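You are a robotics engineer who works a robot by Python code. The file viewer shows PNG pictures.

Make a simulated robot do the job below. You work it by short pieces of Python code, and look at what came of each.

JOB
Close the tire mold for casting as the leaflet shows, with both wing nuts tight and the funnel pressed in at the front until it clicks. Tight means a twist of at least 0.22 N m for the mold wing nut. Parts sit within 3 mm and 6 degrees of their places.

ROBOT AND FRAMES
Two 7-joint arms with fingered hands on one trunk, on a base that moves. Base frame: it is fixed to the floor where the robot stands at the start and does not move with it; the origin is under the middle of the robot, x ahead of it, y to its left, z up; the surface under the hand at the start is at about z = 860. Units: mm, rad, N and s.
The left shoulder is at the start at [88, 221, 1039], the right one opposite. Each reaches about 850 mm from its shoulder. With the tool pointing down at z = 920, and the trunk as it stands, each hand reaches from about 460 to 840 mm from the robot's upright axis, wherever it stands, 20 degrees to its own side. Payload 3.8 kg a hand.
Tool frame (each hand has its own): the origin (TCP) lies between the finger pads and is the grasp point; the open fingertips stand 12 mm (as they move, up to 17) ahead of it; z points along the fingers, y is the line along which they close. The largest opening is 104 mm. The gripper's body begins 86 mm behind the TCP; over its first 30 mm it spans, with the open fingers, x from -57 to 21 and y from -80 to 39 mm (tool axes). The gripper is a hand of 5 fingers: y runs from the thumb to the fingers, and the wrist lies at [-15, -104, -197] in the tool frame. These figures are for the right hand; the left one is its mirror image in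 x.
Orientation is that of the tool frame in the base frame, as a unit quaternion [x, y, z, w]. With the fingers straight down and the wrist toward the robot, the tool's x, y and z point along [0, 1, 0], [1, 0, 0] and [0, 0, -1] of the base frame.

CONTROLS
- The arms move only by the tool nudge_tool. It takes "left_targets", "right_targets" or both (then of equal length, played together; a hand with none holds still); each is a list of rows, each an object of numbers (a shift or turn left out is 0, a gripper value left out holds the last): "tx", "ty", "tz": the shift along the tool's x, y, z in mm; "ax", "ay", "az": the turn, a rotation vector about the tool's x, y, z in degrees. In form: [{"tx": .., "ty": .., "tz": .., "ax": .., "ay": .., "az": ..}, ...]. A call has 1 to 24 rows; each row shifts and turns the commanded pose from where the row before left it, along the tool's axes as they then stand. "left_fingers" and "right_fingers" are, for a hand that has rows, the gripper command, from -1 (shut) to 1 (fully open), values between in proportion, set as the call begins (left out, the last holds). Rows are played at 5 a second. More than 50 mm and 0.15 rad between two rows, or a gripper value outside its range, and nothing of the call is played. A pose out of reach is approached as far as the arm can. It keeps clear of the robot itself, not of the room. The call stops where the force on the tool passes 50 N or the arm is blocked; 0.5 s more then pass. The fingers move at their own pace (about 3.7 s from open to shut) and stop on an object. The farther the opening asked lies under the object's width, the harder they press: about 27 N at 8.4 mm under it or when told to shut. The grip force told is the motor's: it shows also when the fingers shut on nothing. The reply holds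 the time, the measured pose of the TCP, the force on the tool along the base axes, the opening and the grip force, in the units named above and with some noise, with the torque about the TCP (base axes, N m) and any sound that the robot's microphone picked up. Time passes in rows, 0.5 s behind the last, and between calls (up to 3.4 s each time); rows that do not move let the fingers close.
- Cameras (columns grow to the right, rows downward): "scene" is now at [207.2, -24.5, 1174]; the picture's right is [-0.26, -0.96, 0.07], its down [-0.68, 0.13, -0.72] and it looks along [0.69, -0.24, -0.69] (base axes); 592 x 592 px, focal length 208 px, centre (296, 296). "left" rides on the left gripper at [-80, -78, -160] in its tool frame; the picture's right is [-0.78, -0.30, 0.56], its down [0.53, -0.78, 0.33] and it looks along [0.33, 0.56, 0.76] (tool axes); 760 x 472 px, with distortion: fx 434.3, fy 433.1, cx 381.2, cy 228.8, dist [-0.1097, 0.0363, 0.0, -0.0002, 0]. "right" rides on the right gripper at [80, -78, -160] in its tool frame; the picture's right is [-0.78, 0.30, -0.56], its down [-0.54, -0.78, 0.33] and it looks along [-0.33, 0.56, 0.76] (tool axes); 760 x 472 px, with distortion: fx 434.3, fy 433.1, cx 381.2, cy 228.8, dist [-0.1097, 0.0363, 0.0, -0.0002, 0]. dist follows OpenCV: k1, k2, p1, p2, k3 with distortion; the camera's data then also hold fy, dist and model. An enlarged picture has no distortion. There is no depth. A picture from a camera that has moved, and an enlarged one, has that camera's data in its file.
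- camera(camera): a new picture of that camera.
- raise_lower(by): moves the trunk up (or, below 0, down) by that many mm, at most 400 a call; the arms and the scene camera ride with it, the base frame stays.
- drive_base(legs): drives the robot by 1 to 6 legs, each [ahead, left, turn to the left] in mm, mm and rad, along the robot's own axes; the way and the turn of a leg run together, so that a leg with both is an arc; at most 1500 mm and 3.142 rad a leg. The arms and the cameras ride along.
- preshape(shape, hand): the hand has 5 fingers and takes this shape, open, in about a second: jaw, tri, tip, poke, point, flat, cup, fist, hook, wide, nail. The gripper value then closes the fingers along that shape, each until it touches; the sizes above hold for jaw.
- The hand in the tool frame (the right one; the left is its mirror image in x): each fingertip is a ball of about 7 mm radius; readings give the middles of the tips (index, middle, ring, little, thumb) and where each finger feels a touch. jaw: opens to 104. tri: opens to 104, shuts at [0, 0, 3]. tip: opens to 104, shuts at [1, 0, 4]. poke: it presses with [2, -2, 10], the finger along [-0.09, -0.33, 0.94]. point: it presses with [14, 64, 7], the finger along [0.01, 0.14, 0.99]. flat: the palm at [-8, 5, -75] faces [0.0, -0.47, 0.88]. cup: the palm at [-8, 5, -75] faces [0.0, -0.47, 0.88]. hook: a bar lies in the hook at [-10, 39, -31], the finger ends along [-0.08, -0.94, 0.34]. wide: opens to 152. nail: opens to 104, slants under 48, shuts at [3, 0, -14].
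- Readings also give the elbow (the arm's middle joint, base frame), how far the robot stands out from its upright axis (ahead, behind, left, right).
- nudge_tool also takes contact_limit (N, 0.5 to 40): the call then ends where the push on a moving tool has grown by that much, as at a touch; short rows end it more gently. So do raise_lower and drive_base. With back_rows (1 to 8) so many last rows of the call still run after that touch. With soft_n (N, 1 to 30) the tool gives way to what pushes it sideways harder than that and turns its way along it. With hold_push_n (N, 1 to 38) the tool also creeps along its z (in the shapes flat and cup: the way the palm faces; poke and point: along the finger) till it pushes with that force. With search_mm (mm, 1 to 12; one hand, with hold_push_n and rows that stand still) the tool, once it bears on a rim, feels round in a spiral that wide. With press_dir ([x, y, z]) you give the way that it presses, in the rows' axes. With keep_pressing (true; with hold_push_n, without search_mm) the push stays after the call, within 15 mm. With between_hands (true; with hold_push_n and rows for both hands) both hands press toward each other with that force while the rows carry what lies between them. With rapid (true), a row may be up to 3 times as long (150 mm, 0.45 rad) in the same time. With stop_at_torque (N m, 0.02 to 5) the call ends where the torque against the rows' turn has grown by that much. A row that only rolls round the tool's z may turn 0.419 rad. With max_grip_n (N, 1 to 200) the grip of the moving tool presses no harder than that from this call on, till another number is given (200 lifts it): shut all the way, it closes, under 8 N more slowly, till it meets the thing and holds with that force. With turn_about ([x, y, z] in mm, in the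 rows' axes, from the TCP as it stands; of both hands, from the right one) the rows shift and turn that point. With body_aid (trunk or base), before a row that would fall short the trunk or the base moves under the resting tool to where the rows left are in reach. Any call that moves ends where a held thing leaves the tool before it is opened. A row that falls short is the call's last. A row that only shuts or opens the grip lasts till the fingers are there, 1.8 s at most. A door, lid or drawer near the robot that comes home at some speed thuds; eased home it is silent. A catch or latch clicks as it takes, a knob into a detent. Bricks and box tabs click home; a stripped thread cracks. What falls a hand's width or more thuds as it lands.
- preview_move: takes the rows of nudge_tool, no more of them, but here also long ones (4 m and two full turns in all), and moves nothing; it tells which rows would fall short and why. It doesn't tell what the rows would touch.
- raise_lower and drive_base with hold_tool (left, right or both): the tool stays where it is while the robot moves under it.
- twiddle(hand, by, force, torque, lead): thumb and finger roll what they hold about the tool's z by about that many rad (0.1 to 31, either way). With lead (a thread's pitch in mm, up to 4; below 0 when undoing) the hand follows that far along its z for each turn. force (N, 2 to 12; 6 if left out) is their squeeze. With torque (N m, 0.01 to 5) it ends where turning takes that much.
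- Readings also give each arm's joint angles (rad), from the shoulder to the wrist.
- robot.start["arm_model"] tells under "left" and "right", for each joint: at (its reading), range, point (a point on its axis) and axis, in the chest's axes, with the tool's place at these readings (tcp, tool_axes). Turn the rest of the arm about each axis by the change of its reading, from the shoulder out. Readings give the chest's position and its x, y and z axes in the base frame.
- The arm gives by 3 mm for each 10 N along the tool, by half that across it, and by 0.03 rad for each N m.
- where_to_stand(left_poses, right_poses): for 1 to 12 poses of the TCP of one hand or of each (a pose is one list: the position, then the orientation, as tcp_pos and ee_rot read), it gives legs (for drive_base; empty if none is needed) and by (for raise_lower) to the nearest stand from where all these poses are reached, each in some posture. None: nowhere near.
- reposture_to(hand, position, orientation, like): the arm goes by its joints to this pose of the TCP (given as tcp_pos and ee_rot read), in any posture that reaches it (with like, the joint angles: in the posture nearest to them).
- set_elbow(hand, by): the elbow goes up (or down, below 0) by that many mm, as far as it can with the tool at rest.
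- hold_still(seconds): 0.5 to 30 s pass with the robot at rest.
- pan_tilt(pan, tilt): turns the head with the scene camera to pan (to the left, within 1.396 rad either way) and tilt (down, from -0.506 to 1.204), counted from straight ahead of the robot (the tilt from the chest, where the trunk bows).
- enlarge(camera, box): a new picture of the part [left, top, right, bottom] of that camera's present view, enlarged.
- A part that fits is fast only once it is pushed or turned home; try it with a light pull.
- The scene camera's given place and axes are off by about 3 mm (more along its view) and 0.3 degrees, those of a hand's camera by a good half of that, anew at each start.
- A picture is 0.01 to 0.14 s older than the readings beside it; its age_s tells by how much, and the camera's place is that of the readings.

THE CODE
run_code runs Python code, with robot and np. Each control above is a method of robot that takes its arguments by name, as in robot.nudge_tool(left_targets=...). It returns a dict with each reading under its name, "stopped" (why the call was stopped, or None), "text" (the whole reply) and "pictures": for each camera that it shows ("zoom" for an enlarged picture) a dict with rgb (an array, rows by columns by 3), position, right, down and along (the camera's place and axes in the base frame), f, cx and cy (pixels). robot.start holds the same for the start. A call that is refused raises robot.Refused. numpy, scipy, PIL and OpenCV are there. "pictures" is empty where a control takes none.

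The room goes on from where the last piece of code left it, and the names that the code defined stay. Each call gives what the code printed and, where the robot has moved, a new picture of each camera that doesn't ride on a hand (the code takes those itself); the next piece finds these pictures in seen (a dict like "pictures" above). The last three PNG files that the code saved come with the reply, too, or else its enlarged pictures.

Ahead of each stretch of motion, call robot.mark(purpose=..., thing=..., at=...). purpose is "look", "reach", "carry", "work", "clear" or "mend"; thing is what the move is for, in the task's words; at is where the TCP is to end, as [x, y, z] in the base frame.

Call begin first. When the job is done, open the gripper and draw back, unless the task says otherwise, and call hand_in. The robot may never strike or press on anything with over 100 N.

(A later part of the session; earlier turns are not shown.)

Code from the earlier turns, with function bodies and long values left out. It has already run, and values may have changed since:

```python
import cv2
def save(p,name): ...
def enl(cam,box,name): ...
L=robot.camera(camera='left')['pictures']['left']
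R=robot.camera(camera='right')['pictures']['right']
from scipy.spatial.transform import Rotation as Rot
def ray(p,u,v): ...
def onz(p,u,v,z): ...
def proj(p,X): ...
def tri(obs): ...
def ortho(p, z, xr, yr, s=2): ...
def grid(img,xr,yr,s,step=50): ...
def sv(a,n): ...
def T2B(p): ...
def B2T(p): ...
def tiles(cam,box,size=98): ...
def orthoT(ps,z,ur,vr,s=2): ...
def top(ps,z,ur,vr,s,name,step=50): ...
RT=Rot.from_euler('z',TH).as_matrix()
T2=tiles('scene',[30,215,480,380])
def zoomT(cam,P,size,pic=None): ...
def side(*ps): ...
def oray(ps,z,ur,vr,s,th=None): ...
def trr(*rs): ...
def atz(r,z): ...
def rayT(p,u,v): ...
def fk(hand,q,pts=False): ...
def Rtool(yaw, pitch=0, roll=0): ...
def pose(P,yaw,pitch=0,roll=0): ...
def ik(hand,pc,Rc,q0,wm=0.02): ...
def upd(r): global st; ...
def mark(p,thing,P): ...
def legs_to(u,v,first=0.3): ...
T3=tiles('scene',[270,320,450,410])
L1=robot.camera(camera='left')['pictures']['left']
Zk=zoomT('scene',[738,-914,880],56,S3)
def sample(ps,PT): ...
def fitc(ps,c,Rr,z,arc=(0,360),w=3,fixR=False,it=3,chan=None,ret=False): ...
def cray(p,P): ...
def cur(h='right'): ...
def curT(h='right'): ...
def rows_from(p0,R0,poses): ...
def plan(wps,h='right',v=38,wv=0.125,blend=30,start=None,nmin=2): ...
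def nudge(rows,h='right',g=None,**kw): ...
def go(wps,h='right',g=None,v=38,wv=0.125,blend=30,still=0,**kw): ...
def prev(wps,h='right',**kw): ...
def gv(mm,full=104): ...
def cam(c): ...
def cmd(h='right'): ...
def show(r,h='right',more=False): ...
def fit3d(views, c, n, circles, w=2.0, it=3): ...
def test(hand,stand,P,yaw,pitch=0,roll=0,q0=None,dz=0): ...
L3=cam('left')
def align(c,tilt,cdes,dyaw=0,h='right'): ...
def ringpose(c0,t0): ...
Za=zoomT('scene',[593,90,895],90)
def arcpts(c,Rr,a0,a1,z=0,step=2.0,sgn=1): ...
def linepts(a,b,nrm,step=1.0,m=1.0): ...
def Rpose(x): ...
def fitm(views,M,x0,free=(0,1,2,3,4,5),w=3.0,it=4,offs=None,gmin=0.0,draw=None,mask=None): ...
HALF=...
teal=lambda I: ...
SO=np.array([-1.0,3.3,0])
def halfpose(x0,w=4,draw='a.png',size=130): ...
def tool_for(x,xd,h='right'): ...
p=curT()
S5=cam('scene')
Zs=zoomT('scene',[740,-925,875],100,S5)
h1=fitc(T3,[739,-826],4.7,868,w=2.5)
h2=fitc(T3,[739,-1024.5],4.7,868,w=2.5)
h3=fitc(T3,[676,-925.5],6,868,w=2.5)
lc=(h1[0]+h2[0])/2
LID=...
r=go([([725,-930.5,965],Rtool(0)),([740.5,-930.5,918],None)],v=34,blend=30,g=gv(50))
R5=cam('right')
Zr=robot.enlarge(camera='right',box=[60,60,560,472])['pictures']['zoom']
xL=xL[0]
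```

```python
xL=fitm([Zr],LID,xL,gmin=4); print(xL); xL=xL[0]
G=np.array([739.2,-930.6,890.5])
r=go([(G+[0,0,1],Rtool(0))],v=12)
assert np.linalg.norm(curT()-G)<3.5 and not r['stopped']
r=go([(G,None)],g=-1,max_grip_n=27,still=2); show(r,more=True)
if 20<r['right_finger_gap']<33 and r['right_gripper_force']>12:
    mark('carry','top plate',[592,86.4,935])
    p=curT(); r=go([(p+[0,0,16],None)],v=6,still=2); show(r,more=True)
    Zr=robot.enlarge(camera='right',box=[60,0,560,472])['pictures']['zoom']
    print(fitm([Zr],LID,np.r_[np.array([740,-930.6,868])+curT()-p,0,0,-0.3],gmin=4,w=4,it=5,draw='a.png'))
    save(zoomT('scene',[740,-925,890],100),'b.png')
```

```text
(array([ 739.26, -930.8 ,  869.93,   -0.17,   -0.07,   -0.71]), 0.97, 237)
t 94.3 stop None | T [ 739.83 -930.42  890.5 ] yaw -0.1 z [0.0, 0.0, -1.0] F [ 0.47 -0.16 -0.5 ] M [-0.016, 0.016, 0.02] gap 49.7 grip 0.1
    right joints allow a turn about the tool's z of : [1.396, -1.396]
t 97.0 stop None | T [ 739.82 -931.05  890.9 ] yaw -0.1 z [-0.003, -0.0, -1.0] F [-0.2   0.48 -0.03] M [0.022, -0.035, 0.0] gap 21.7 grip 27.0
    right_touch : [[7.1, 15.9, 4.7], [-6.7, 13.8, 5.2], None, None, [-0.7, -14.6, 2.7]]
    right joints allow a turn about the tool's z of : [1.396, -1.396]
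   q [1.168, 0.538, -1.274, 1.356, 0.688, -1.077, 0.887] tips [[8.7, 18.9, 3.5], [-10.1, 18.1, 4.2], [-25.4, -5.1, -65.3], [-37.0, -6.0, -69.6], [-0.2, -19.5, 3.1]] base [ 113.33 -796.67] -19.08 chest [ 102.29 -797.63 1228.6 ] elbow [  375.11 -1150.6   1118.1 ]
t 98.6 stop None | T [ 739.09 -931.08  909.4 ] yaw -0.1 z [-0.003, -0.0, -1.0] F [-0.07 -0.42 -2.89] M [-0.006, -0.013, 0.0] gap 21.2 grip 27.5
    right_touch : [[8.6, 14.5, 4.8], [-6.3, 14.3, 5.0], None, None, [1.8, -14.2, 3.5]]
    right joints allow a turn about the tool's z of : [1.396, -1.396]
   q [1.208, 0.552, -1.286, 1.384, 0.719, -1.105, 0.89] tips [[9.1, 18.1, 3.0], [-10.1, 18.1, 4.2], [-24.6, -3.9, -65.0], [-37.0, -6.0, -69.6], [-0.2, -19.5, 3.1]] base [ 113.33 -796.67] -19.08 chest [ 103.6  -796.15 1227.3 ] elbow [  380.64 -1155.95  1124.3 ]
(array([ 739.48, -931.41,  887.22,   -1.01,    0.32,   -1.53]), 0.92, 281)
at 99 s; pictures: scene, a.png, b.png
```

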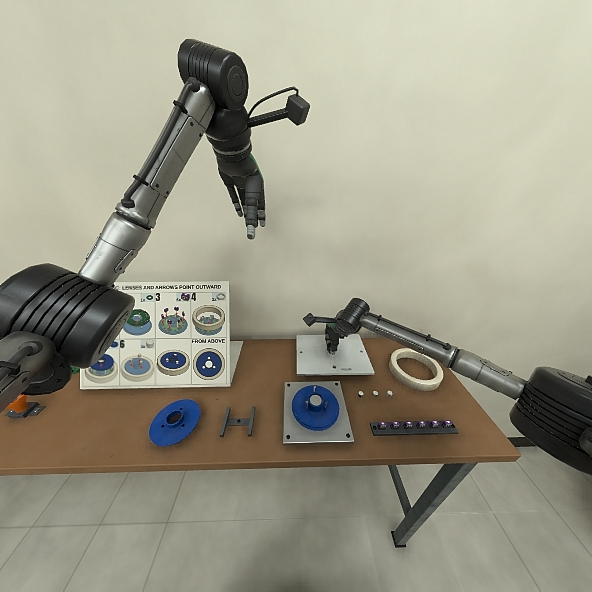

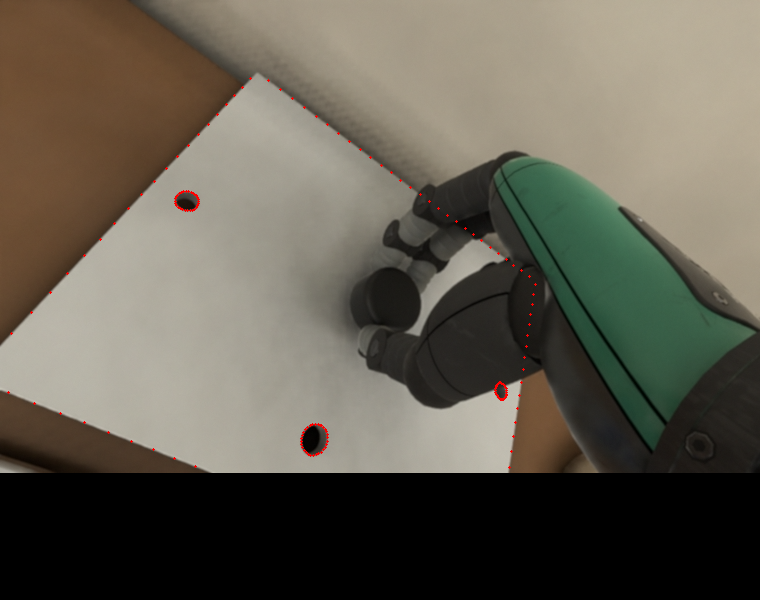

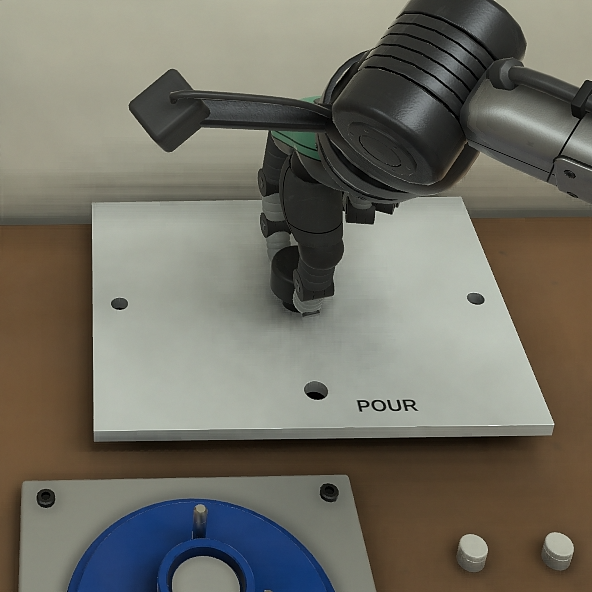

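```python
def wallimg(p,u,vr,zr):
    V,Zz=np.meshgrid(np.arange(vr[1],vr[0],-1.0),np.arange(zr[1],zr[0],-1.0))
    uv=proj(p,T2B(np.stack([np.full(V.size,u),V.ravel(),Zz.ravel()],-1))).reshape(V.shape+(2,)).astype(np.float32)
    g=cv2.remap(p['rgb'].astype(np.float32).mean(2),uv[...,0],uv[...,1],cv2.INTER_LINEAR,borderValue=float('nan'))
    return cv2.GaussianBlur(g,(0,0),1.5)-cv2.GaussianBlur(g,(0,0),6)
out=[]
for u in range(836,900,4):
    a=wallimg(L1,u,(-800,-650),(950,1100));b=wallimg(R,u,(-800,-650),(950,1100)); c=wallimg(L,u,(150,330),(900,1050)); d=wallimg(L3,u,(150,330),(900,1050))
    e=wallimg(R,u,(-150,50),(930,1150)); f_=wallimg(L3,u,(-150,50),(930,1150))
    def cc(a,b):
        m=~np.isnan(a+b)&(np.abs(a)<3)&(np.abs(b)<3); return round(np.corrcoef(a[m],b[m])[0,1],2) if m.sum()>200 else None
    out.append((u,cc(a,b),cc(c,d),cc(e,f_)))
print(out)
print(RT.T@Rtool(90,0,-20)[:,2])
for stand in [(160,200),(175,230)]:
    print(stand)
    for nm,h,P,yaw,ro in [('lid','right',(592,86,960),0,0),('nut2','right',(799,271,871),90,-20),('Rs','right',(592,-13,940),150,-20),('Rs','right',(592,-13,940),60,-20),('Rs','right',(592,-13,940),-30,-20),('Rs','right',(592,-13,930),30,0),('fun','right',(577,-112,900),30,0),('pour','right',(529,86,950),30,0),
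       ('nut1','left',(495,520,871),0,0),('nut1','left',(495,520,871),-25,0),('Ls','left',(592,186,940),60,0),('Ls','left',(592,186,940),0,0),('Ls','left',(592,186,940),-70,0)]:
        print(nm,yaw,*test(h,stand,P,yaw,0,ro,q0=np.array([1.2,.5,-1.2,1.6,.7,-1.3,1-np.radians(yaw)*(1 if h=='right' else -1)])))
```

```text
[(836, np.float64(-0.03), np.float64(0.03), np.float64(0.15)), (840, np.float64(-0.02), np.float64(0.06), np.float64(0.17)), (844, np.float64(-0.02), np.float64(0.17), np.float64(0.14)), (848, np.float64(-0.04), np.float64(0.24), np.float64(0.19)), (852, np.float64(-0.09), np.float64(0.24), np.float64(0.17)), (856, np.float64(-0.12), np.float64(0.19), np.float64(0.04)), (860, np.float64(-0.12), np.float64(0.2), np.float64(-0.02)), (864, np.float64(-0.03), np.float64(0.21), np.float64(-0.01)), (868, np.float64(-0.04), np.float64(0.2), np.float64(0.11)), (872, np.float64(0.01), np.float64(0.12), np.float64(0.1)), (876, np.float64(0.01), np.float64(0.12), np.float64(0.16)), (880, np.float64(0.02), np.float64(0.12), np.float64(0.22)), (884, np.float64(0.04), np.float64(0.14), np.float64(0.19)), (888, np.float64(0.08), np.float64(0.18), np.float64(0.18)), (892, np.float64(0.15), np.float64(0.28), np.float64(0.28)), (896, np.float64(0.14), np.float64(0.43), np.float64(0.39))]
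[ 0.34 -0.   -0.94]
(160, 200)
lid 0 [ 1.32  0.94 -1.48  2.25  0.69 -1.4   1.37] 0.0 0.26 [ 376. -239. 1169.] [ 488.   71. 1157.]
nut2 90 [ 1.23 -0.03 -1.17  0.57  1.51 -0.86 -1.34] 0.0 0.37 [ 459.   16. 1122.] [ 745.  167. 1062.]
Rs 150 [ 1.19  0.99 -1.25  1.54  2.05 -1.59 -2.23] 0.0 0.42 [ 358. -250. 1157.] [ 656. -111. 1131.]
Rs 60 [ 0.61  1.33 -0.81  2.24  1.06 -0.81 -0.25] 0.0 0.28 [ 252. -299. 1160.] [ 494.  -77. 1130.]
Rs -30 [ 1.74  0.77 -1.98  2.07  0.93 -1.72  1.75] 0.0 0.29 [ 416. -205. 1239.] [ 528.   85. 1131.]
Rs 30 [ 0.71  1.29 -0.9   2.18  1.04 -0.89  0.37] 0.0 0.34 [ 263. -296. 1157.] [ 509.  -78. 1127.]
fun 30 [ 0.36  1.55 -0.69  2.07  1.33 -0.59  0.04] 0.0 0.44 [ 216. -313. 1211.] [ 494. -177. 1097.]
pour 30 [ 0.94  1.15 -1.16  2.43  0.77 -1.13  0.78] 0.0 0.09 [ 305. -277. 1144.] [ 446.   21. 1147.]
nut1 0 [ 0.41  1.76 -1.04  2.4   0.35 -0.67  1.39] 0.0 0.11 [ 191.  713. 1261.] [ 391.  535. 1068.]
nut1 -25 [ 0.39  1.81 -1.01  2.29  0.82 -0.31  0.61] 0.0 0.23 [ 188.  711. 1276.] [ 407.  578. 1068.]
Ls 60 [ 1.81  0.03 -2.    1.61  1.4  -1.7   2.6 ] 0.0 0.31 [ 478.  402. 1267.] [ 527.  103. 1137.]
Ls 0 [ 1.48  0.47 -1.69  2.01  0.71 -1.48  1.64] 0.0 0.5 [ 458.  526. 1181.] [ 488.  201. 1137.]
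Ls -70 [ 1.11  0.65 -1.24  1.88  1.23 -1.05 -0.1 ] 0.0 0.63 [ 408.  575. 1110.] [ 570.  289. 1137.]
(175, 230)
lid 0 [ 1.23  1.06 -1.4   2.33  0.68 -1.38  1.32] 0.0 0.18 [ 358. -232. 1166.] [ 488.   71. 1157.]
nut2 90 [ 1.15  0.14 -1.15  0.85  1.42 -0.89 -1.23] 0.0 0.54 [ 468.   -5. 1102.] [ 746.  167. 1062.]
Rs 150 [ 1.17  1.08 -1.24  1.58  2.07 -1.61 -2.28] 0.0 0.4 [ 352. -235. 1163.] [ 656. -111. 1131.]
Rs 60 [ 0.44  1.47 -0.67  2.26  1.16 -0.7  -0.32] 0.0 0.25 [ 241. -280. 1192.] [ 494.  -77. 1130.]
Rs -30 [ 1.67  0.91 -1.92  2.15  0.84 -1.74  1.7 ] 0.0 0.26 [ 404. -205. 1225.] [ 528.   85. 1131.]
Rs 30 [ 0.53  1.42 -0.75  2.21  1.11 -0.81  0.3 ] 0.0 0.31 [ 251. -276. 1179.] [ 509.  -78. 1127.]
fun 30 [ 0.48  1.67 -0.87  2.07  1.5  -0.49 -0.11] 0.0 0.45 [ 218. -284. 1241.] [ 494. -177. 1097.]
pour 30 [ 0.78  1.29 -1.03  2.49  0.81 -1.05  0.72] 0.0 0.02 [ 283. -265. 1159.] [ 446.   21. 1147.]
nut1 0 [ 0.35  1.72 -1.01  2.48  0.28 -0.78  1.45] 0.0 0.04 [ 212.  744. 1250.] [ 391.  535. 1068.]
nut1 -25 [ 0.36  1.8  -1.01  2.38  0.59 -0.38  0.84] 0.0 0.14 [ 205.  741. 1271.] [ 407.  578. 1068.]
Ls 60 [ 1.8  -0.07 -1.98  1.55  1.44 -1.72  2.64] 0.0 0.29 [ 490.  405. 1264.] [ 527.  103. 1137.]
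Ls 0 [ 1.53  0.36 -1.74  1.98  0.75 -1.5   1.73] 0.0 0.51 [ 484.  526. 1192.] [ 488.  201. 1137.]
Ls -70 [ 1.13  0.58 -1.28  1.89  1.17 -1.05  0.  ] 0.0 0.62 [ 433.  587. 1108.] [ 570.  289. 1137.]
at 99 s; pictures: none, as the robot has not moved
```

```python
out=[]
for u in range(880,960,5):
    a=wallimg(L1,u,(-800,-650),(950,1100));b=wallimg(R,u,(-800,-650),(950,1100)); c=wallimg(L,u,(150,330),(900,1050)); d=wallimg(L3,u,(150,330),(900,1050))
    e=wallimg(R,u,(-150,50),(930,1150)); f_=wallimg(L3,u,(-150,50),(930,1150))
    out.append((u,*[float(x or 0) for x in (cc(a,b),cc(c,d),cc(e,f_))]))
print(out)
mark('carry','top plate',[592,86.4,935])
p=curT()
r=go([(p+[-5,0,75],None),([552,-945,1005],None)],v=30,blend=40)
if not r['stopped']:
    r=upd(robot.drive_base(legs=legs_to(155,195))); show(r); show(r,more=True)
Zr=robot.enlarge(camera='right',box=[40,0,560,472])['pictures']['zoom']
xL=fitm([Zr],LID,np.r_[curT()+[0.4,-0.3,-22.2],-1,0.3,-1],gmin=4,w=5,it=5,draw='a.png'); print(xL)
save(zoomT('scene',[592,80,950],150),'b.png')
```

```text
[(880, 0.02, 0.12, 0.22), (885, 0.04, 0.14, 0.19), (890, 0.12, 0.21, 0.22), (895, 0.16, 0.39, 0.38), (900, 0.12, 0.5, 0.35), (905, 0.12, 0.44, 0.29), (910, 0.12, 0.29, 0.17), (915, 0.14, 0.21, 0.12), (920, 0.07, 0.17, 0.09), (925, 0.02, 0.12, 0.07), (930, 0.0, 0.06, 0.05), (935, 0.09, -0.04, 0.0), (940, 0.08, -0.12, -0.07), (945, 0.02, -0.33, -0.16), (950, -0.03, -0.19, -0.17), (955, -0.08, -0.04, -0.09)]
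t 101.1 stop None | T [ 552.44 -945.25 1003.5 ] yaw -0.1 z [0.0, 0.0, -1.0] F [-0.1  -0.35 -2.9 ] M [0.025, 0.019, -0.02] gap 21.2 grip 26.8
    right_touch : [[5.7, 15.1, 4.0], [-6.9, 13.9, 6.1], None, None, [1.7, -14.6, 3.4]]
    right joints allow a turn about the tool's z of : [1.745, -4.014]
t 107.1 stop None | T [ 590.19   61.8  1003.  ] yaw 1.7 z [-0.001, -0.002, -1.0] F [ 0.53 -0.67 -3.4 ] M [-0.029, -0.009, -0.02] gap 20.8 grip 27.0
    right_touch : [[6.8, 15.5, 4.4], [-7.8, 14.0, 5.3], None, None, [1.1, -14.7, 3.6]]
   q [1.194, 0.997, -1.197, 2.276, 0.789, -1.477, 1.19] tips [[8.8, 18.2, 4.5], [-8.6, 17.3, 3.7], [-24.6, -3.9, -65.0], [-37.0, -6.0, -69.6], [0.3, -19.2, 2.5]] base [148.09 199.21] -17.25 chest [ 137.24  195.06 1228.5 ] elbow [ 352.52 -256.52 1160.4 ]
(array([590.21,  61.78, 981.48,  -0.19,   0.36,  -0.18]), 0.94, 283)
at 107 s; pictures: scene, a.png, b.png
```

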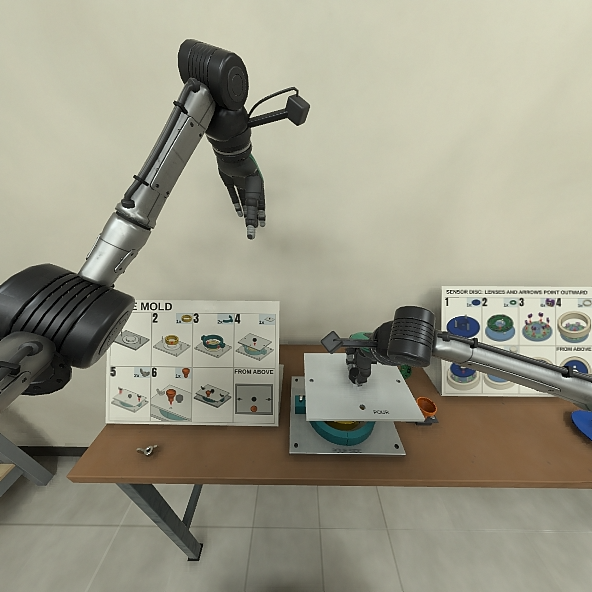

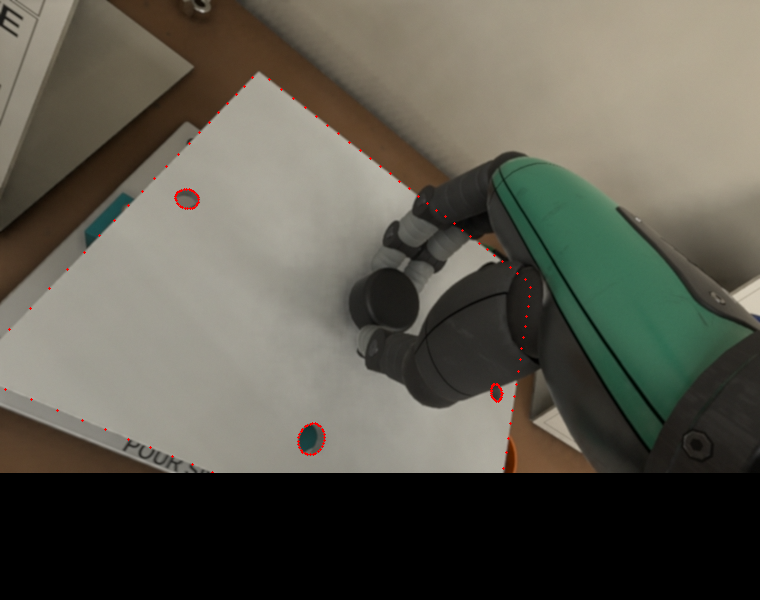

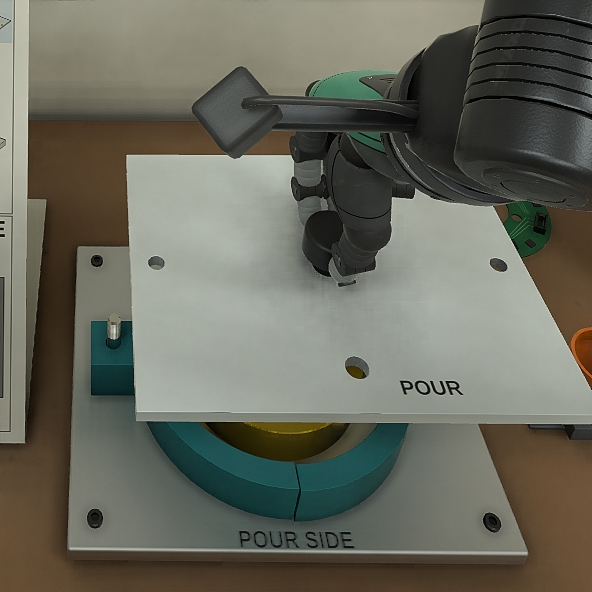

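```python
print('skirting',atz(rayT(S5,560,445),0))
Sx=cam('scene'); a=zoomT('scene',[592,188,915],40,Sx); sL=fitc(a,[590.6,189.2],3.0,928,w=0.9); print('stud',sL)
b=zoomT('scene',[520,90,872],130,Sx)
EDGE=np.r_[linepts([-100,-120,0],[-100,120,0],[-1,0,0],3),linepts([-98,124,0],[0,124,0],[0,1,0],3)]
print('base now',fitm([b],EDGE,[591,90,872,0,0,0],free=(0,1,5),gmin=4),'before',fitm([Za,T2],EDGE,[591,90,872,0,0,0],free=(0,1,5),gmin=4))
Zs=zoomT('scene',[592,65,980],130,Sx); print('lid S',fitm([Zs],LID,xL[0],offs=[SO],gmin=4))
assert np.linalg.norm(sL[0][:2]-[590.6,189.2])<1.5
xd=np.array([592.1,86.5,940.5,0,0,-0.2]); P,Rm=tool_for(xL[0],xd)
r=go([(P+[0,0,15],Rm),(P,Rm)],v=16,blend=12)
def lidpose(x0):
    Zr=robot.enlarge(camera='right',box=[40,0,560,472])['pictures']['zoom']; Zs=zoomT('scene',x0[:3]+SO,124)
    a=fitm([Zr],LID,x0,gmin=4,w=3,it=5); b=fitm([Zs],LID,a[0],offs=[SO],gmin=4); print('R',a,'\nS',b)
    Rr=cam('right'); hl=a[0][:3]+Rpose(a[0])@[0,99,0]; hr=a[0][:3]+Rpose(a[0])@[0,-99,0]
    Sx=cam('scene')
    sv(side(zoomT('right',hl,80,Rr)['rgb'][:,143:616],zoomT('scene',hl+SO,24,Sx)['rgb'][60:533],zoomT('scene',hr+SO,24,Sx)['rgb'][60:533]),'a.png'); save(Zs,'b.png')
    return a[0],b[0]
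lp=lidpose(xd)
```

```text
skirting [  844.36 -2382.68     0.  ]
stud (array([591.18, 188.81, 928.  ]), 2.98, 0.93, 180)
base now (array([591.31,  90.75, 872.  ,   0.  ,   0.  ,   0.17]), 0.99, 112) before (array([591.01,  91.11, 872.  ,   0.  ,   0.  ,   0.16]), 1.0, 112)
lid S (array([590.28,  62.92, 982.06,   0.04,   0.8 ,   0.37]), 0.85, 351)
t 108.4 stop None | T [592.42  85.03 962.2 ] yaw 1.7 z [0.004, -0.001, -1.0] F [ 0.06  0.13 -2.4 ] M [-0.025, 0.013, 0.03] gap 20.8 grip 27.0
    right_touch : [[7.0, 14.7, 3.5], [-6.6, 14.3, 4.5], None, None, [1.5, -14.7, 2.7]]
    right joints allow a turn about the tool's z of : [1.745, -4.014]
R (array([591.53,  86.7 , 941.47,  -0.11,   0.12,  -0.16]), 0.93, 292) 
S (array([592.4 ,  86.43, 941.07,   0.06,   0.14,   0.48]), 0.85, 356)
at 108 s; pictures: scene, a.png, b.png
```

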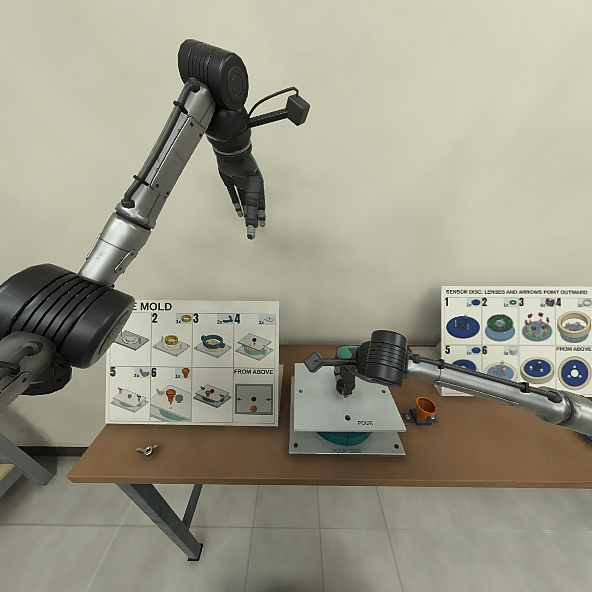

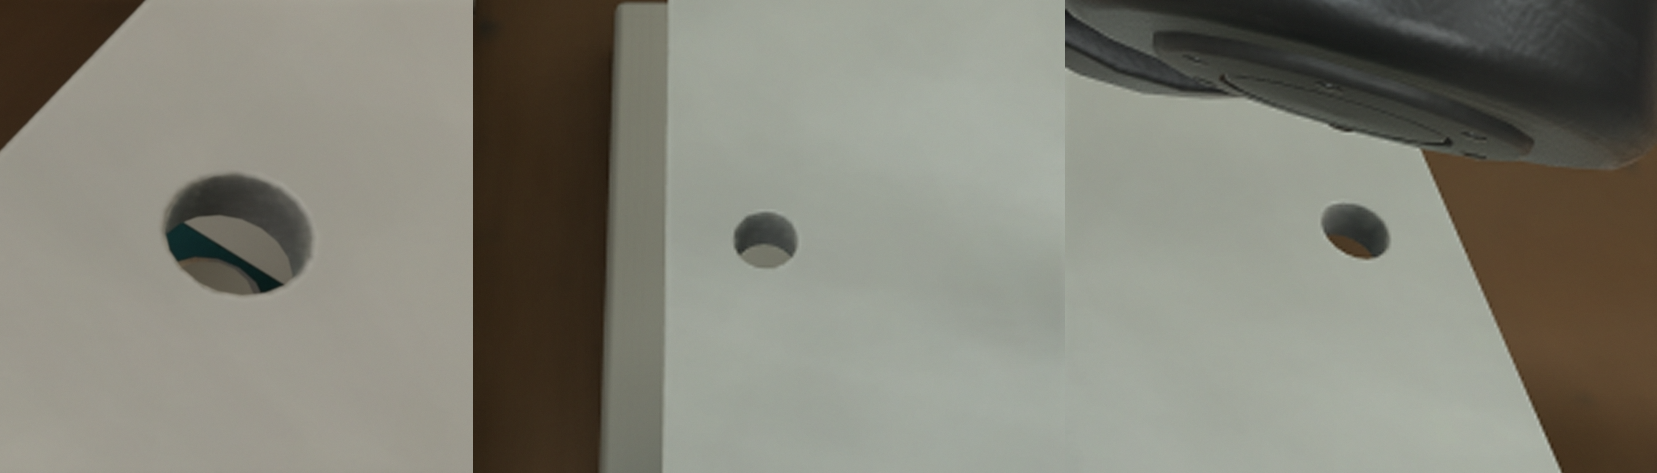

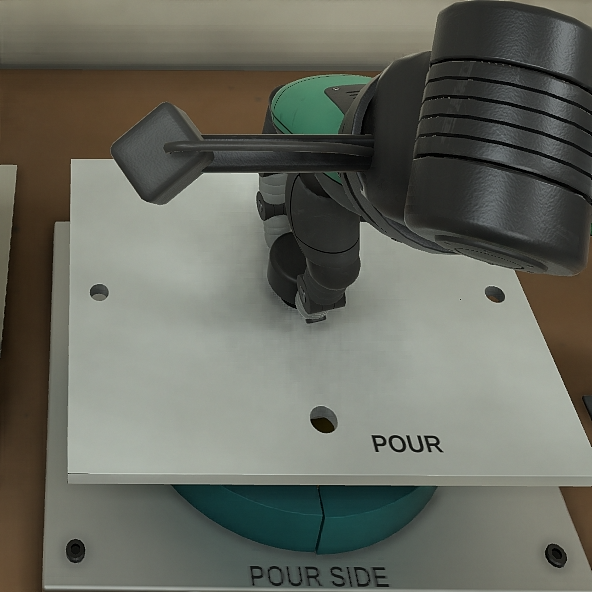

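```python
x=lp[1].copy(); xd=np.array([592.6,86.2,938,0,0,0.2]); P,Rm=tool_for(x,xd)
r=go([(P,Rm),(P-[0,0,26.5],Rm)],v=4,wv=0.03,blend=0,contact_limit=3)
xe=xd.copy(); xe[2]+=curT()[2]-P[2]
lp=lidpose(xe)
```

```text
t 110.4 stop stopped in row 8 (right hand): the force on the tool changed by as much as was asked; the commanded pose now lies on the row's line, as far along as the tool got | T [593.22  86.13 941.  ] yaw 1.7 z [0.003, 0.0, -1.0] F [-0.5   0.26 -3.2 ] M [0.041, 0.003, 0.02] gap 20.8 grip 27.1
    right_touch : [[6.5, 13.5, 4.2], [-7.5, 14.4, 6.0], None, None, [1.2, -14.5, 1.7]]
    right joints allow a turn about the tool's z of : [1.745, -4.014]
    stopped in row 8 (right hand) : the force on the tool changed by as much as was asked; the commanded pose now lies on the row's line, as far along as the tool got
R (array([592.61,  85.76, 920.73,   0.46,  -0.18,  -0.55]), 0.77, 286) 
S (array([592.32,  86.78, 920.56,   0.66,  -0.49,   0.22]), 0.74, 354)
at 110 s; pictures: scene, a.png, b.png
```

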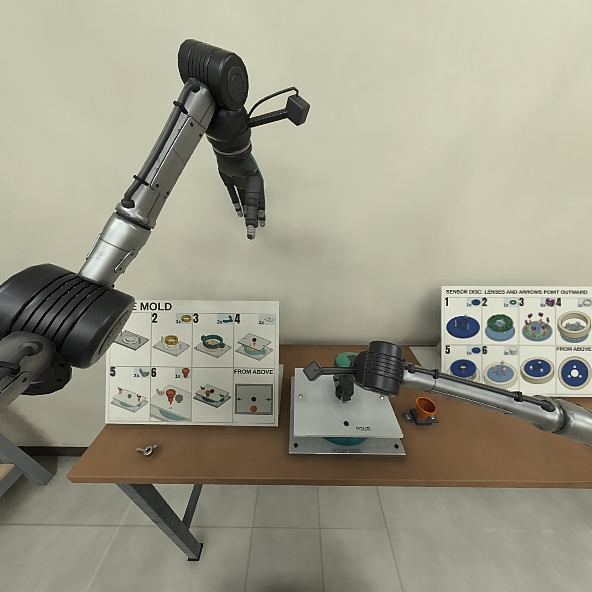

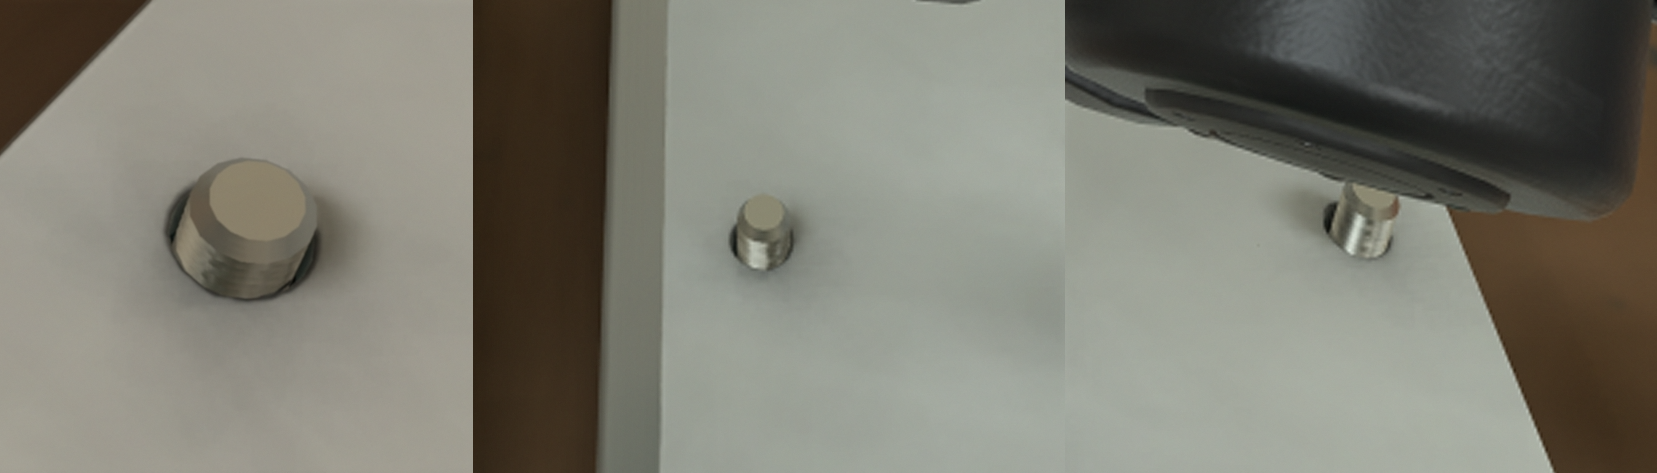

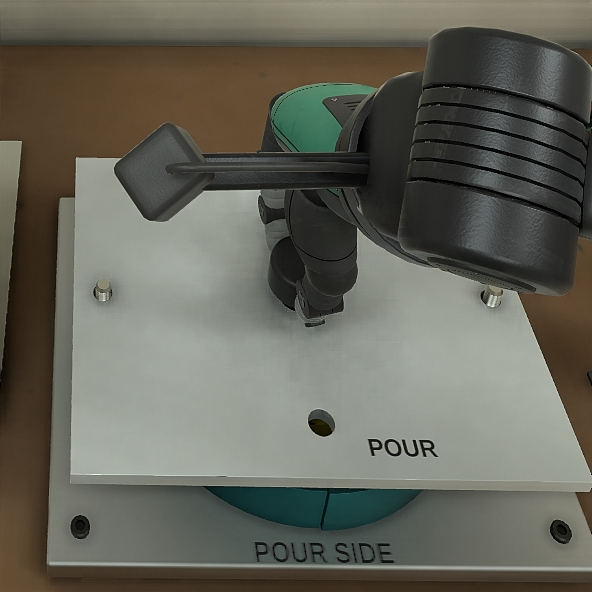

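```python
p=curT()
r=go([(p+[-0.4,-0.3,-10],None)],v=3.5,blend=0,contact_limit=8)
xe=lp[1].copy(); xe[2]=913; xe[3:5]=0
lp=lidpose(xe)
Sx=cam('scene'); Lx=cam('left')
a=robot.enlarge(camera='scene',box=[0,400,130,530])['pictures']['zoom']; ZWa=a
w1=[wallimg(p_,u,(100,330),(880,1080)) for u in (850,900) for p_ in (L,L3)]
sv(np.clip(np.nan_to_num(np.concatenate(w1,1))*60+128,0,255).astype(np.uint8),'c.png'); save(a,'b.png')
```

```text
t 112.0 stop stopped in row 5 (right hand): the force on the tool changed by as much as was asked; the commanded pose now lies on the row's line, as far along as the tool got | T [590.66  86.24 938.9 ] yaw 1.4 z [0.008, 0.004, -1.0] F [-0.79  0.48 -1.1 ] M [0.042, 0.066, 0.05] gap 20.8 grip 27.2
    right_touch : [[5.4, 13.9, 3.5], [-6.6, 14.0, 5.2], None, None, [-0.1, -15.4, 3.1]]
    right joints allow a turn about the tool's z of : [1.745, -4.014]
    stopped in row 5 (right hand) : the force on the tool changed by as much as was asked; the commanded pose now lies on the row's line, as far along as the tool got
R (array([591.38,  85.93, 916.74,   1.13,   1.91,  -0.28]), 0.69, 237) 
S (array([591.39,  86.94, 917.52,   2.18,   0.64,  -0.14]), 0.77, 358)
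at 112 s; pictures: scene, a.png, c.png, b.png
```

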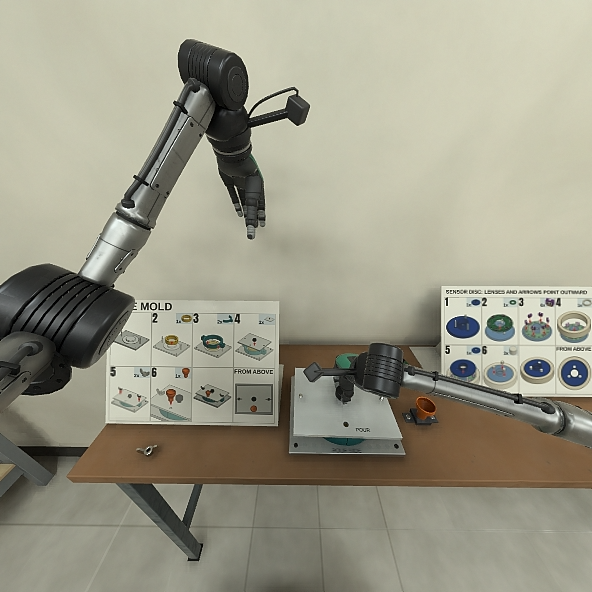

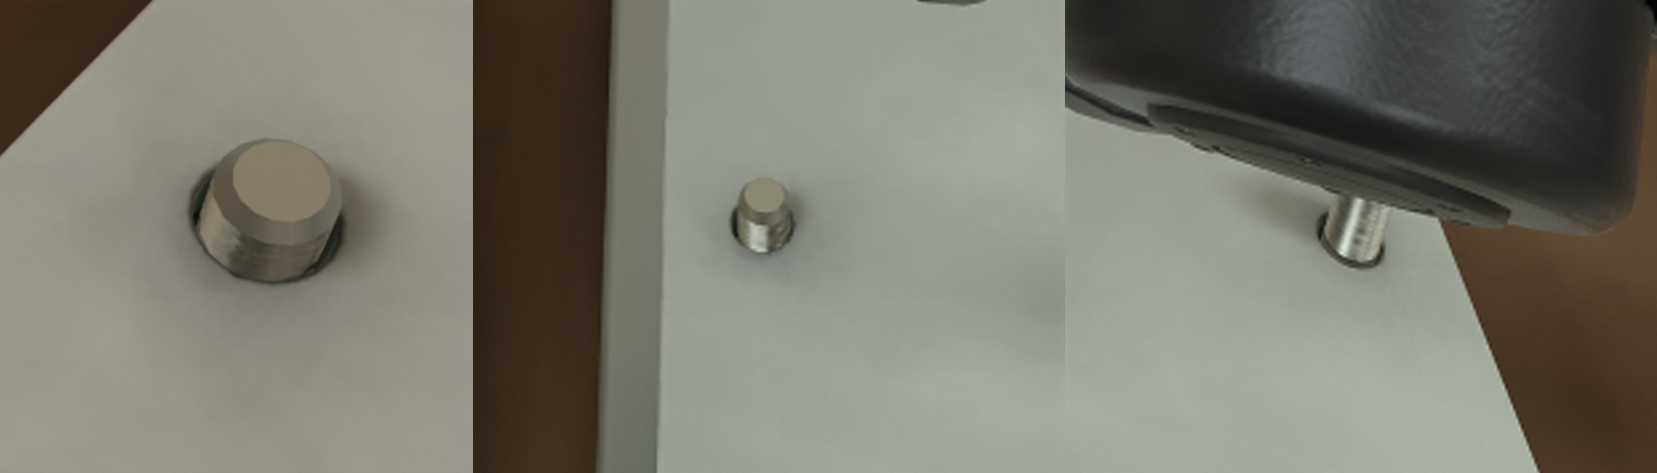

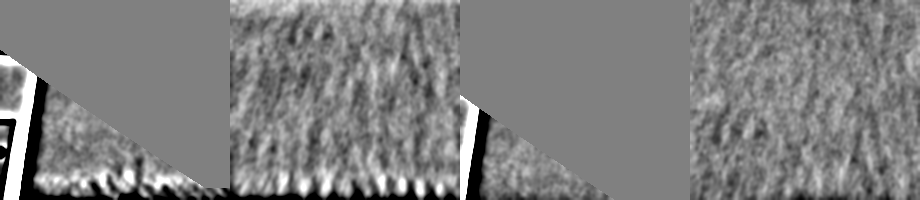

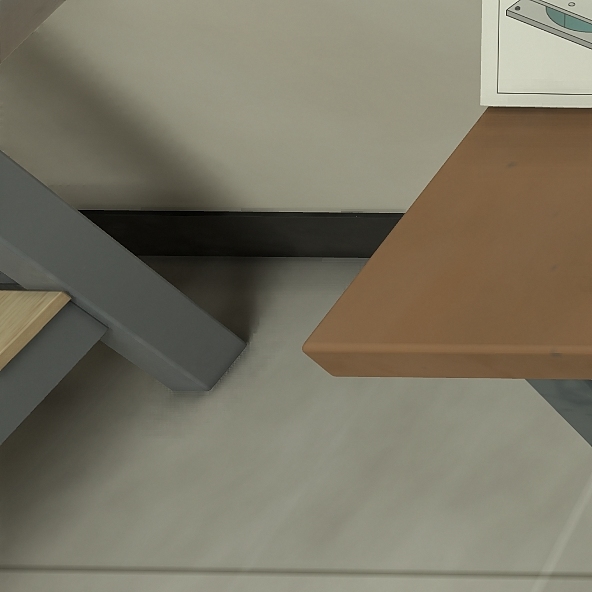

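```python
print('skirting',atz(rayT(ZWa,300,257),0),atz(rayT(ZWa,300,212),80))
Rr=cam('right'); Sx=cam('scene')
a=zoomT('right',[592,186,921],60,Rr); b=zoomT('scene',[591,189,921],24,Sx)
sv(side(grid(orthoT(a,921,(582,602),(176,196),30),(582,602),(176,196),30,2),grid(orthoT(b,921,(582,602),(179,199),30),(582,602),(179,199),30,2)),'a.png')
print(fitc(a,[592.5,185.8],3.0,928,w=0.8),fitc(a,[592,185.8],4.7,921,arc=(110,290),w=1.0,fixR=True),B2T(a['position']))
print(fitc(b,[591,189],3.0,928,w=0.8),fitc(b,[591,189],4.7,921,arc=(80,280),w=1.0,fixR=True))
save(zoomT('scene',[560,200,905],50,Sx),'b.png')
```

```text
skirting [ 834.71 1518.91    0.  ] [ 848.92 1488.67   80.  ]
(array([593.12, 184.38, 928.  ]), 3.13, 0.89, 180) (array([592.88, 184.2 , 921.  ]), 4.7, 0.88, 90) [ 511.    162.15 1099.3 ]
(array([591.33, 188.8 , 928.  ]), 3.01, 0.87, 180) (array([591.03, 188.94, 921.  ]), 4.7, 0.86, 100)
at 112 s; pictures: a.png, b.png
```

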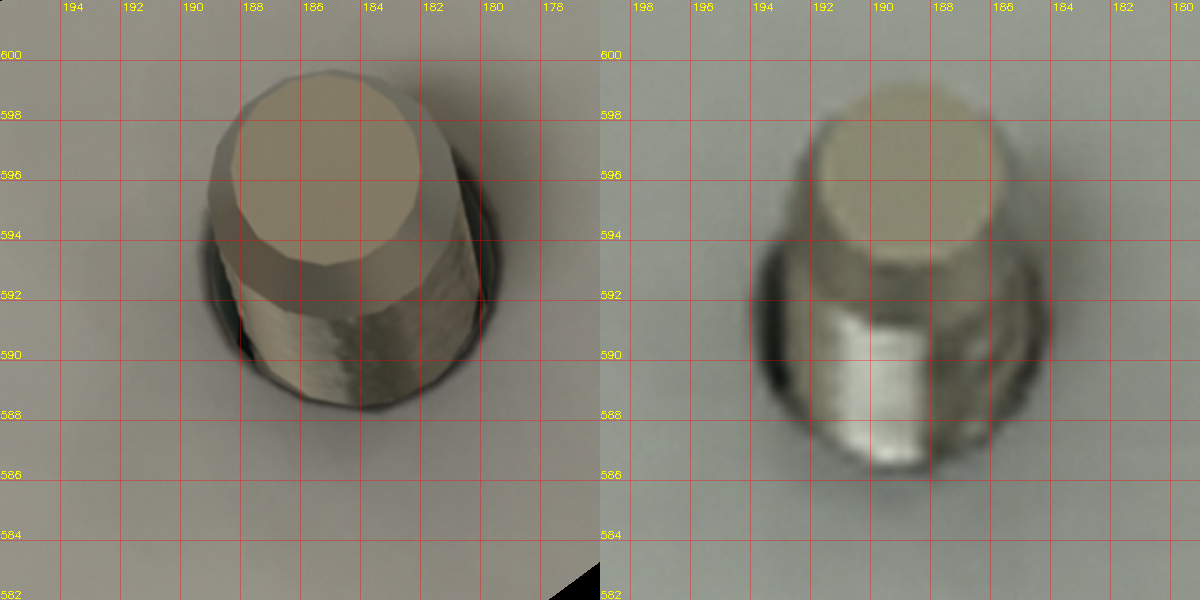

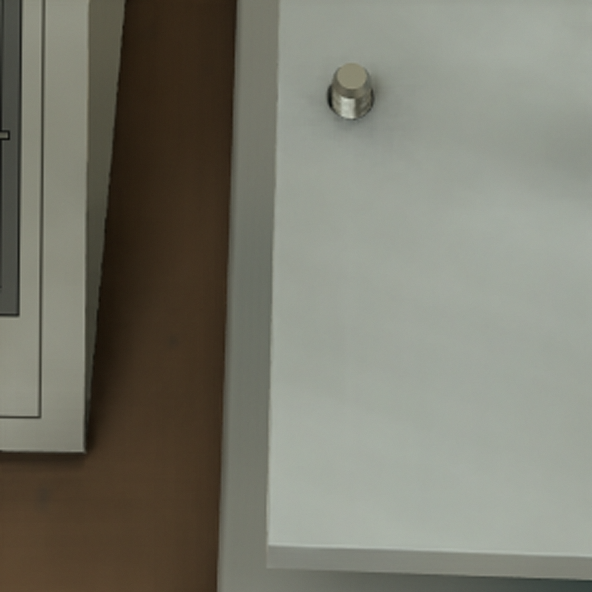

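```python
def rel(steps,h='right'):
    p0,R0=cur(h); poses=[]
    for s in steps:
        D=RT@Rot.from_rotvec(np.radians(s[3:6] if len(s)>3 else [0,0,0])).as_matrix()@RT.T
        poses.append((p0+T2B(s[:3]),D@R0))
    return rows_from(p0,R0,poses)
print(B2T(cmd()))
mark('work','top plate',[592,86.3,934])
r=nudge(rel([[0.5,-0.2,0,0,-0.2,-0.1],[1.0,-0.4,-0.3,0,-0.4,-0.2],[1.0,-0.4,-1.5,0,-0.4,-0.2],[1.0,-0.4,-3,0,-0.4,-0.2],[1.0,-0.4,-4.5,0,-0.4,-0.2],[1.0,-0.4,-5.5,0,-0.4,-0.2]]),contact_limit=7)
xe[2]=curT()[2]-21.3; xe[3]=(xe[2]-913)/99*57
lp=lidpose(xe)
```

```text
[592.    86.55 938.14]
t 113.7 stop stopped in row 6 (right hand): the force on the tool changed by as much as was asked; the commanded pose now lies on the row's line, as far along as the tool got | T [591.07  86.27 939.  ] yaw 1.5 z [0.012, 0.006, -1.0] F [-0.69  0.2  -1.3 ] M [0.063, 0.031, 0.05] gap 20.8 grip 27.1
    right_touch : [[5.5, 14.6, 4.2], [-6.3, 14.3, 5.7], None, None, [0.1, -14.3, 2.7]]
    right joints allow a turn about the tool's z of : [1.745, -4.014]
    stopped in row 6 (right hand) : the force on the tool changed by as much as was asked; the commanded pose now lies on the row's line, as far along as the tool got
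R (array([592.76,  86.33, 918.09,   1.87,  -0.57,  -0.44]), 0.82, 273) 
S (array([591.94,  87.03, 917.96,   2.19,  -0.32,   0.21]), 0.81, 357)
at 114 s; pictures: scene, a.png, b.png
```

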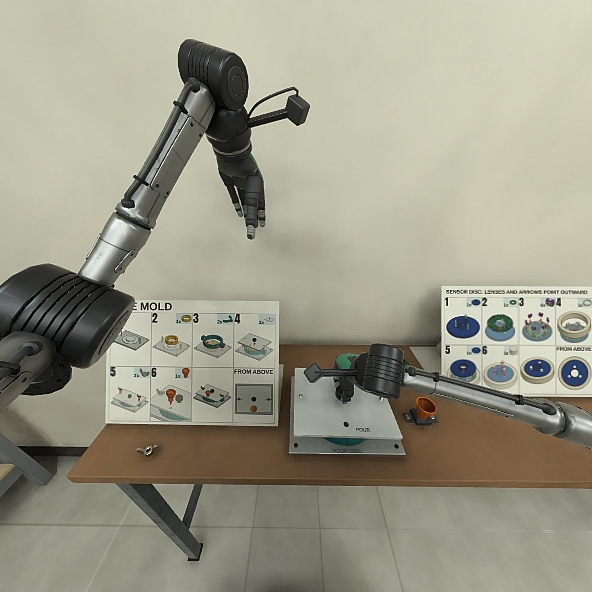

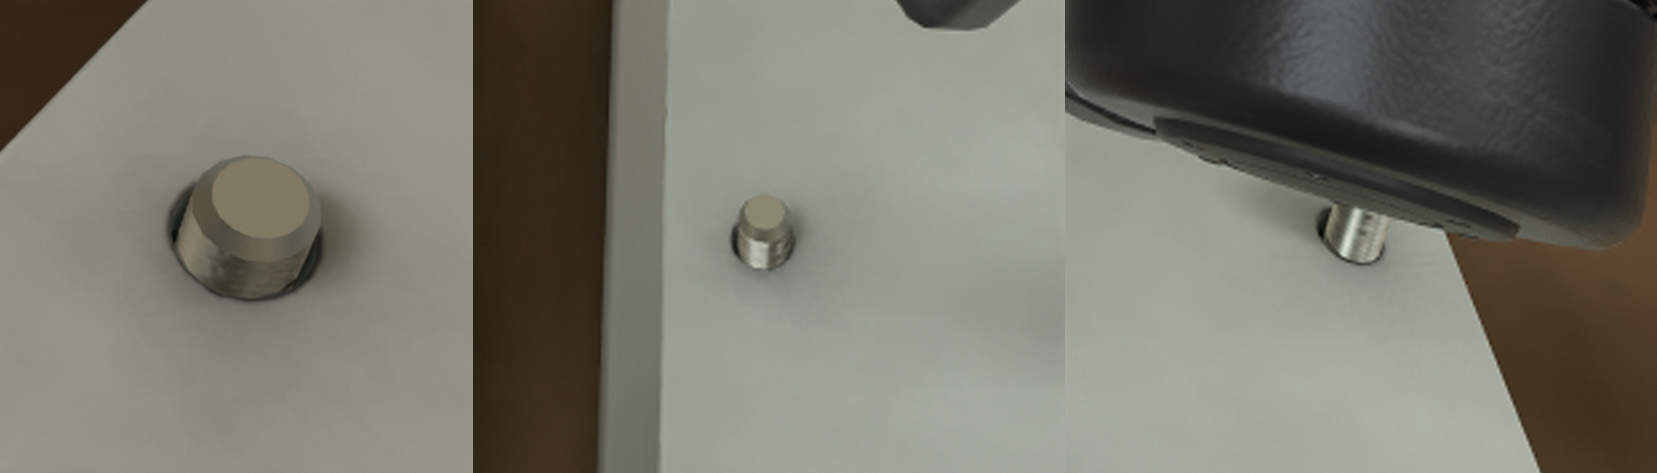

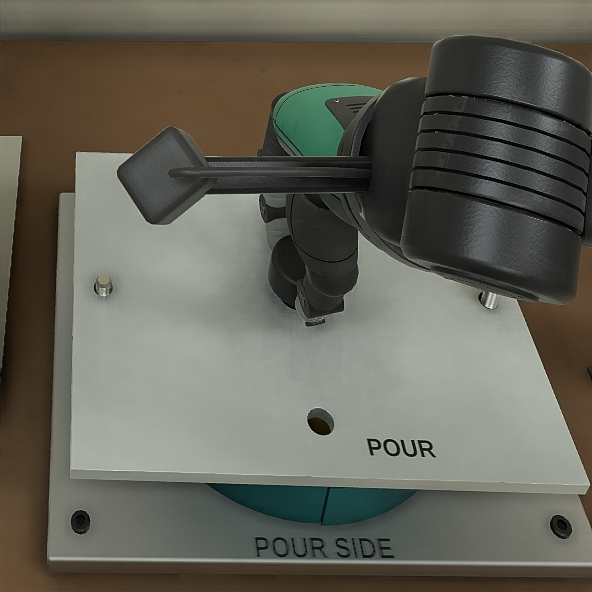

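```python
def holeoff(z=921):
    Rr=cam('right'); a=zoomT('right',[592,185,z],60,Rr)
    s=fitc(a,[592.8,184.8],3.1,928,w=0.8); h=fitc(a,s[0],4.7,z,arc=(100,290),w=1.0,fixR=True); print(s,h,h[0]-s[0])
holeoff()
r=nudge(rel([[0,-0.5,0.7],[0,-1.2,0.7],[0,-1.8,0.5],[0,-1.8,-1],[0,-1.8,-2.5],[0,-1.6,-4],[0,-1.4,-5.5]]),contact_limit=8)
xe[2]=curT()[2]-21.3; xe[3]=max(0,(xe[2]-913)/99*57)
lp=lidpose(xe)
```

```text
(array([592.83, 185.02, 928.  ]), 4.01, 0.83, 180) (array([593.75, 184.84, 921.  ]), 4.7, 0.94, 95) [ 0.93 -0.18 -7.  ]
t 115.8 stop stopped in row 7 (right hand): the force on the tool changed by as much as was asked; the commanded pose now lies on the row's line, as far along as the tool got | T [591.6   85.29 939.  ] yaw 1.5 z [0.012, 0.006, -1.0] F [ 0.03 -0.73 -0.3 ] M [0.035, 0.053, 0.07] gap 20.8 grip 27.3
    right_touch : [[5.3, 14.6, 4.2], [-6.7, 14.2, 6.4], None, None, [0.1, -15.4, 3.5]]
    right joints allow a turn about the tool's z of : [1.745, -4.014]
    stopped in row 7 (right hand) : the force on the tool changed by as much as was asked; the commanded pose now lies on the row's line, as far along as the tool got
R (array([592.87,  85.26, 918.61,   1.93,  -0.6 ,  -0.51]), 0.82, 267) 
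S (array([592.01,  85.91, 917.91,   2.13,  -0.24,   0.14]), 0.74, 350)
at 116 s; pictures: scene, a.png, b.png
```

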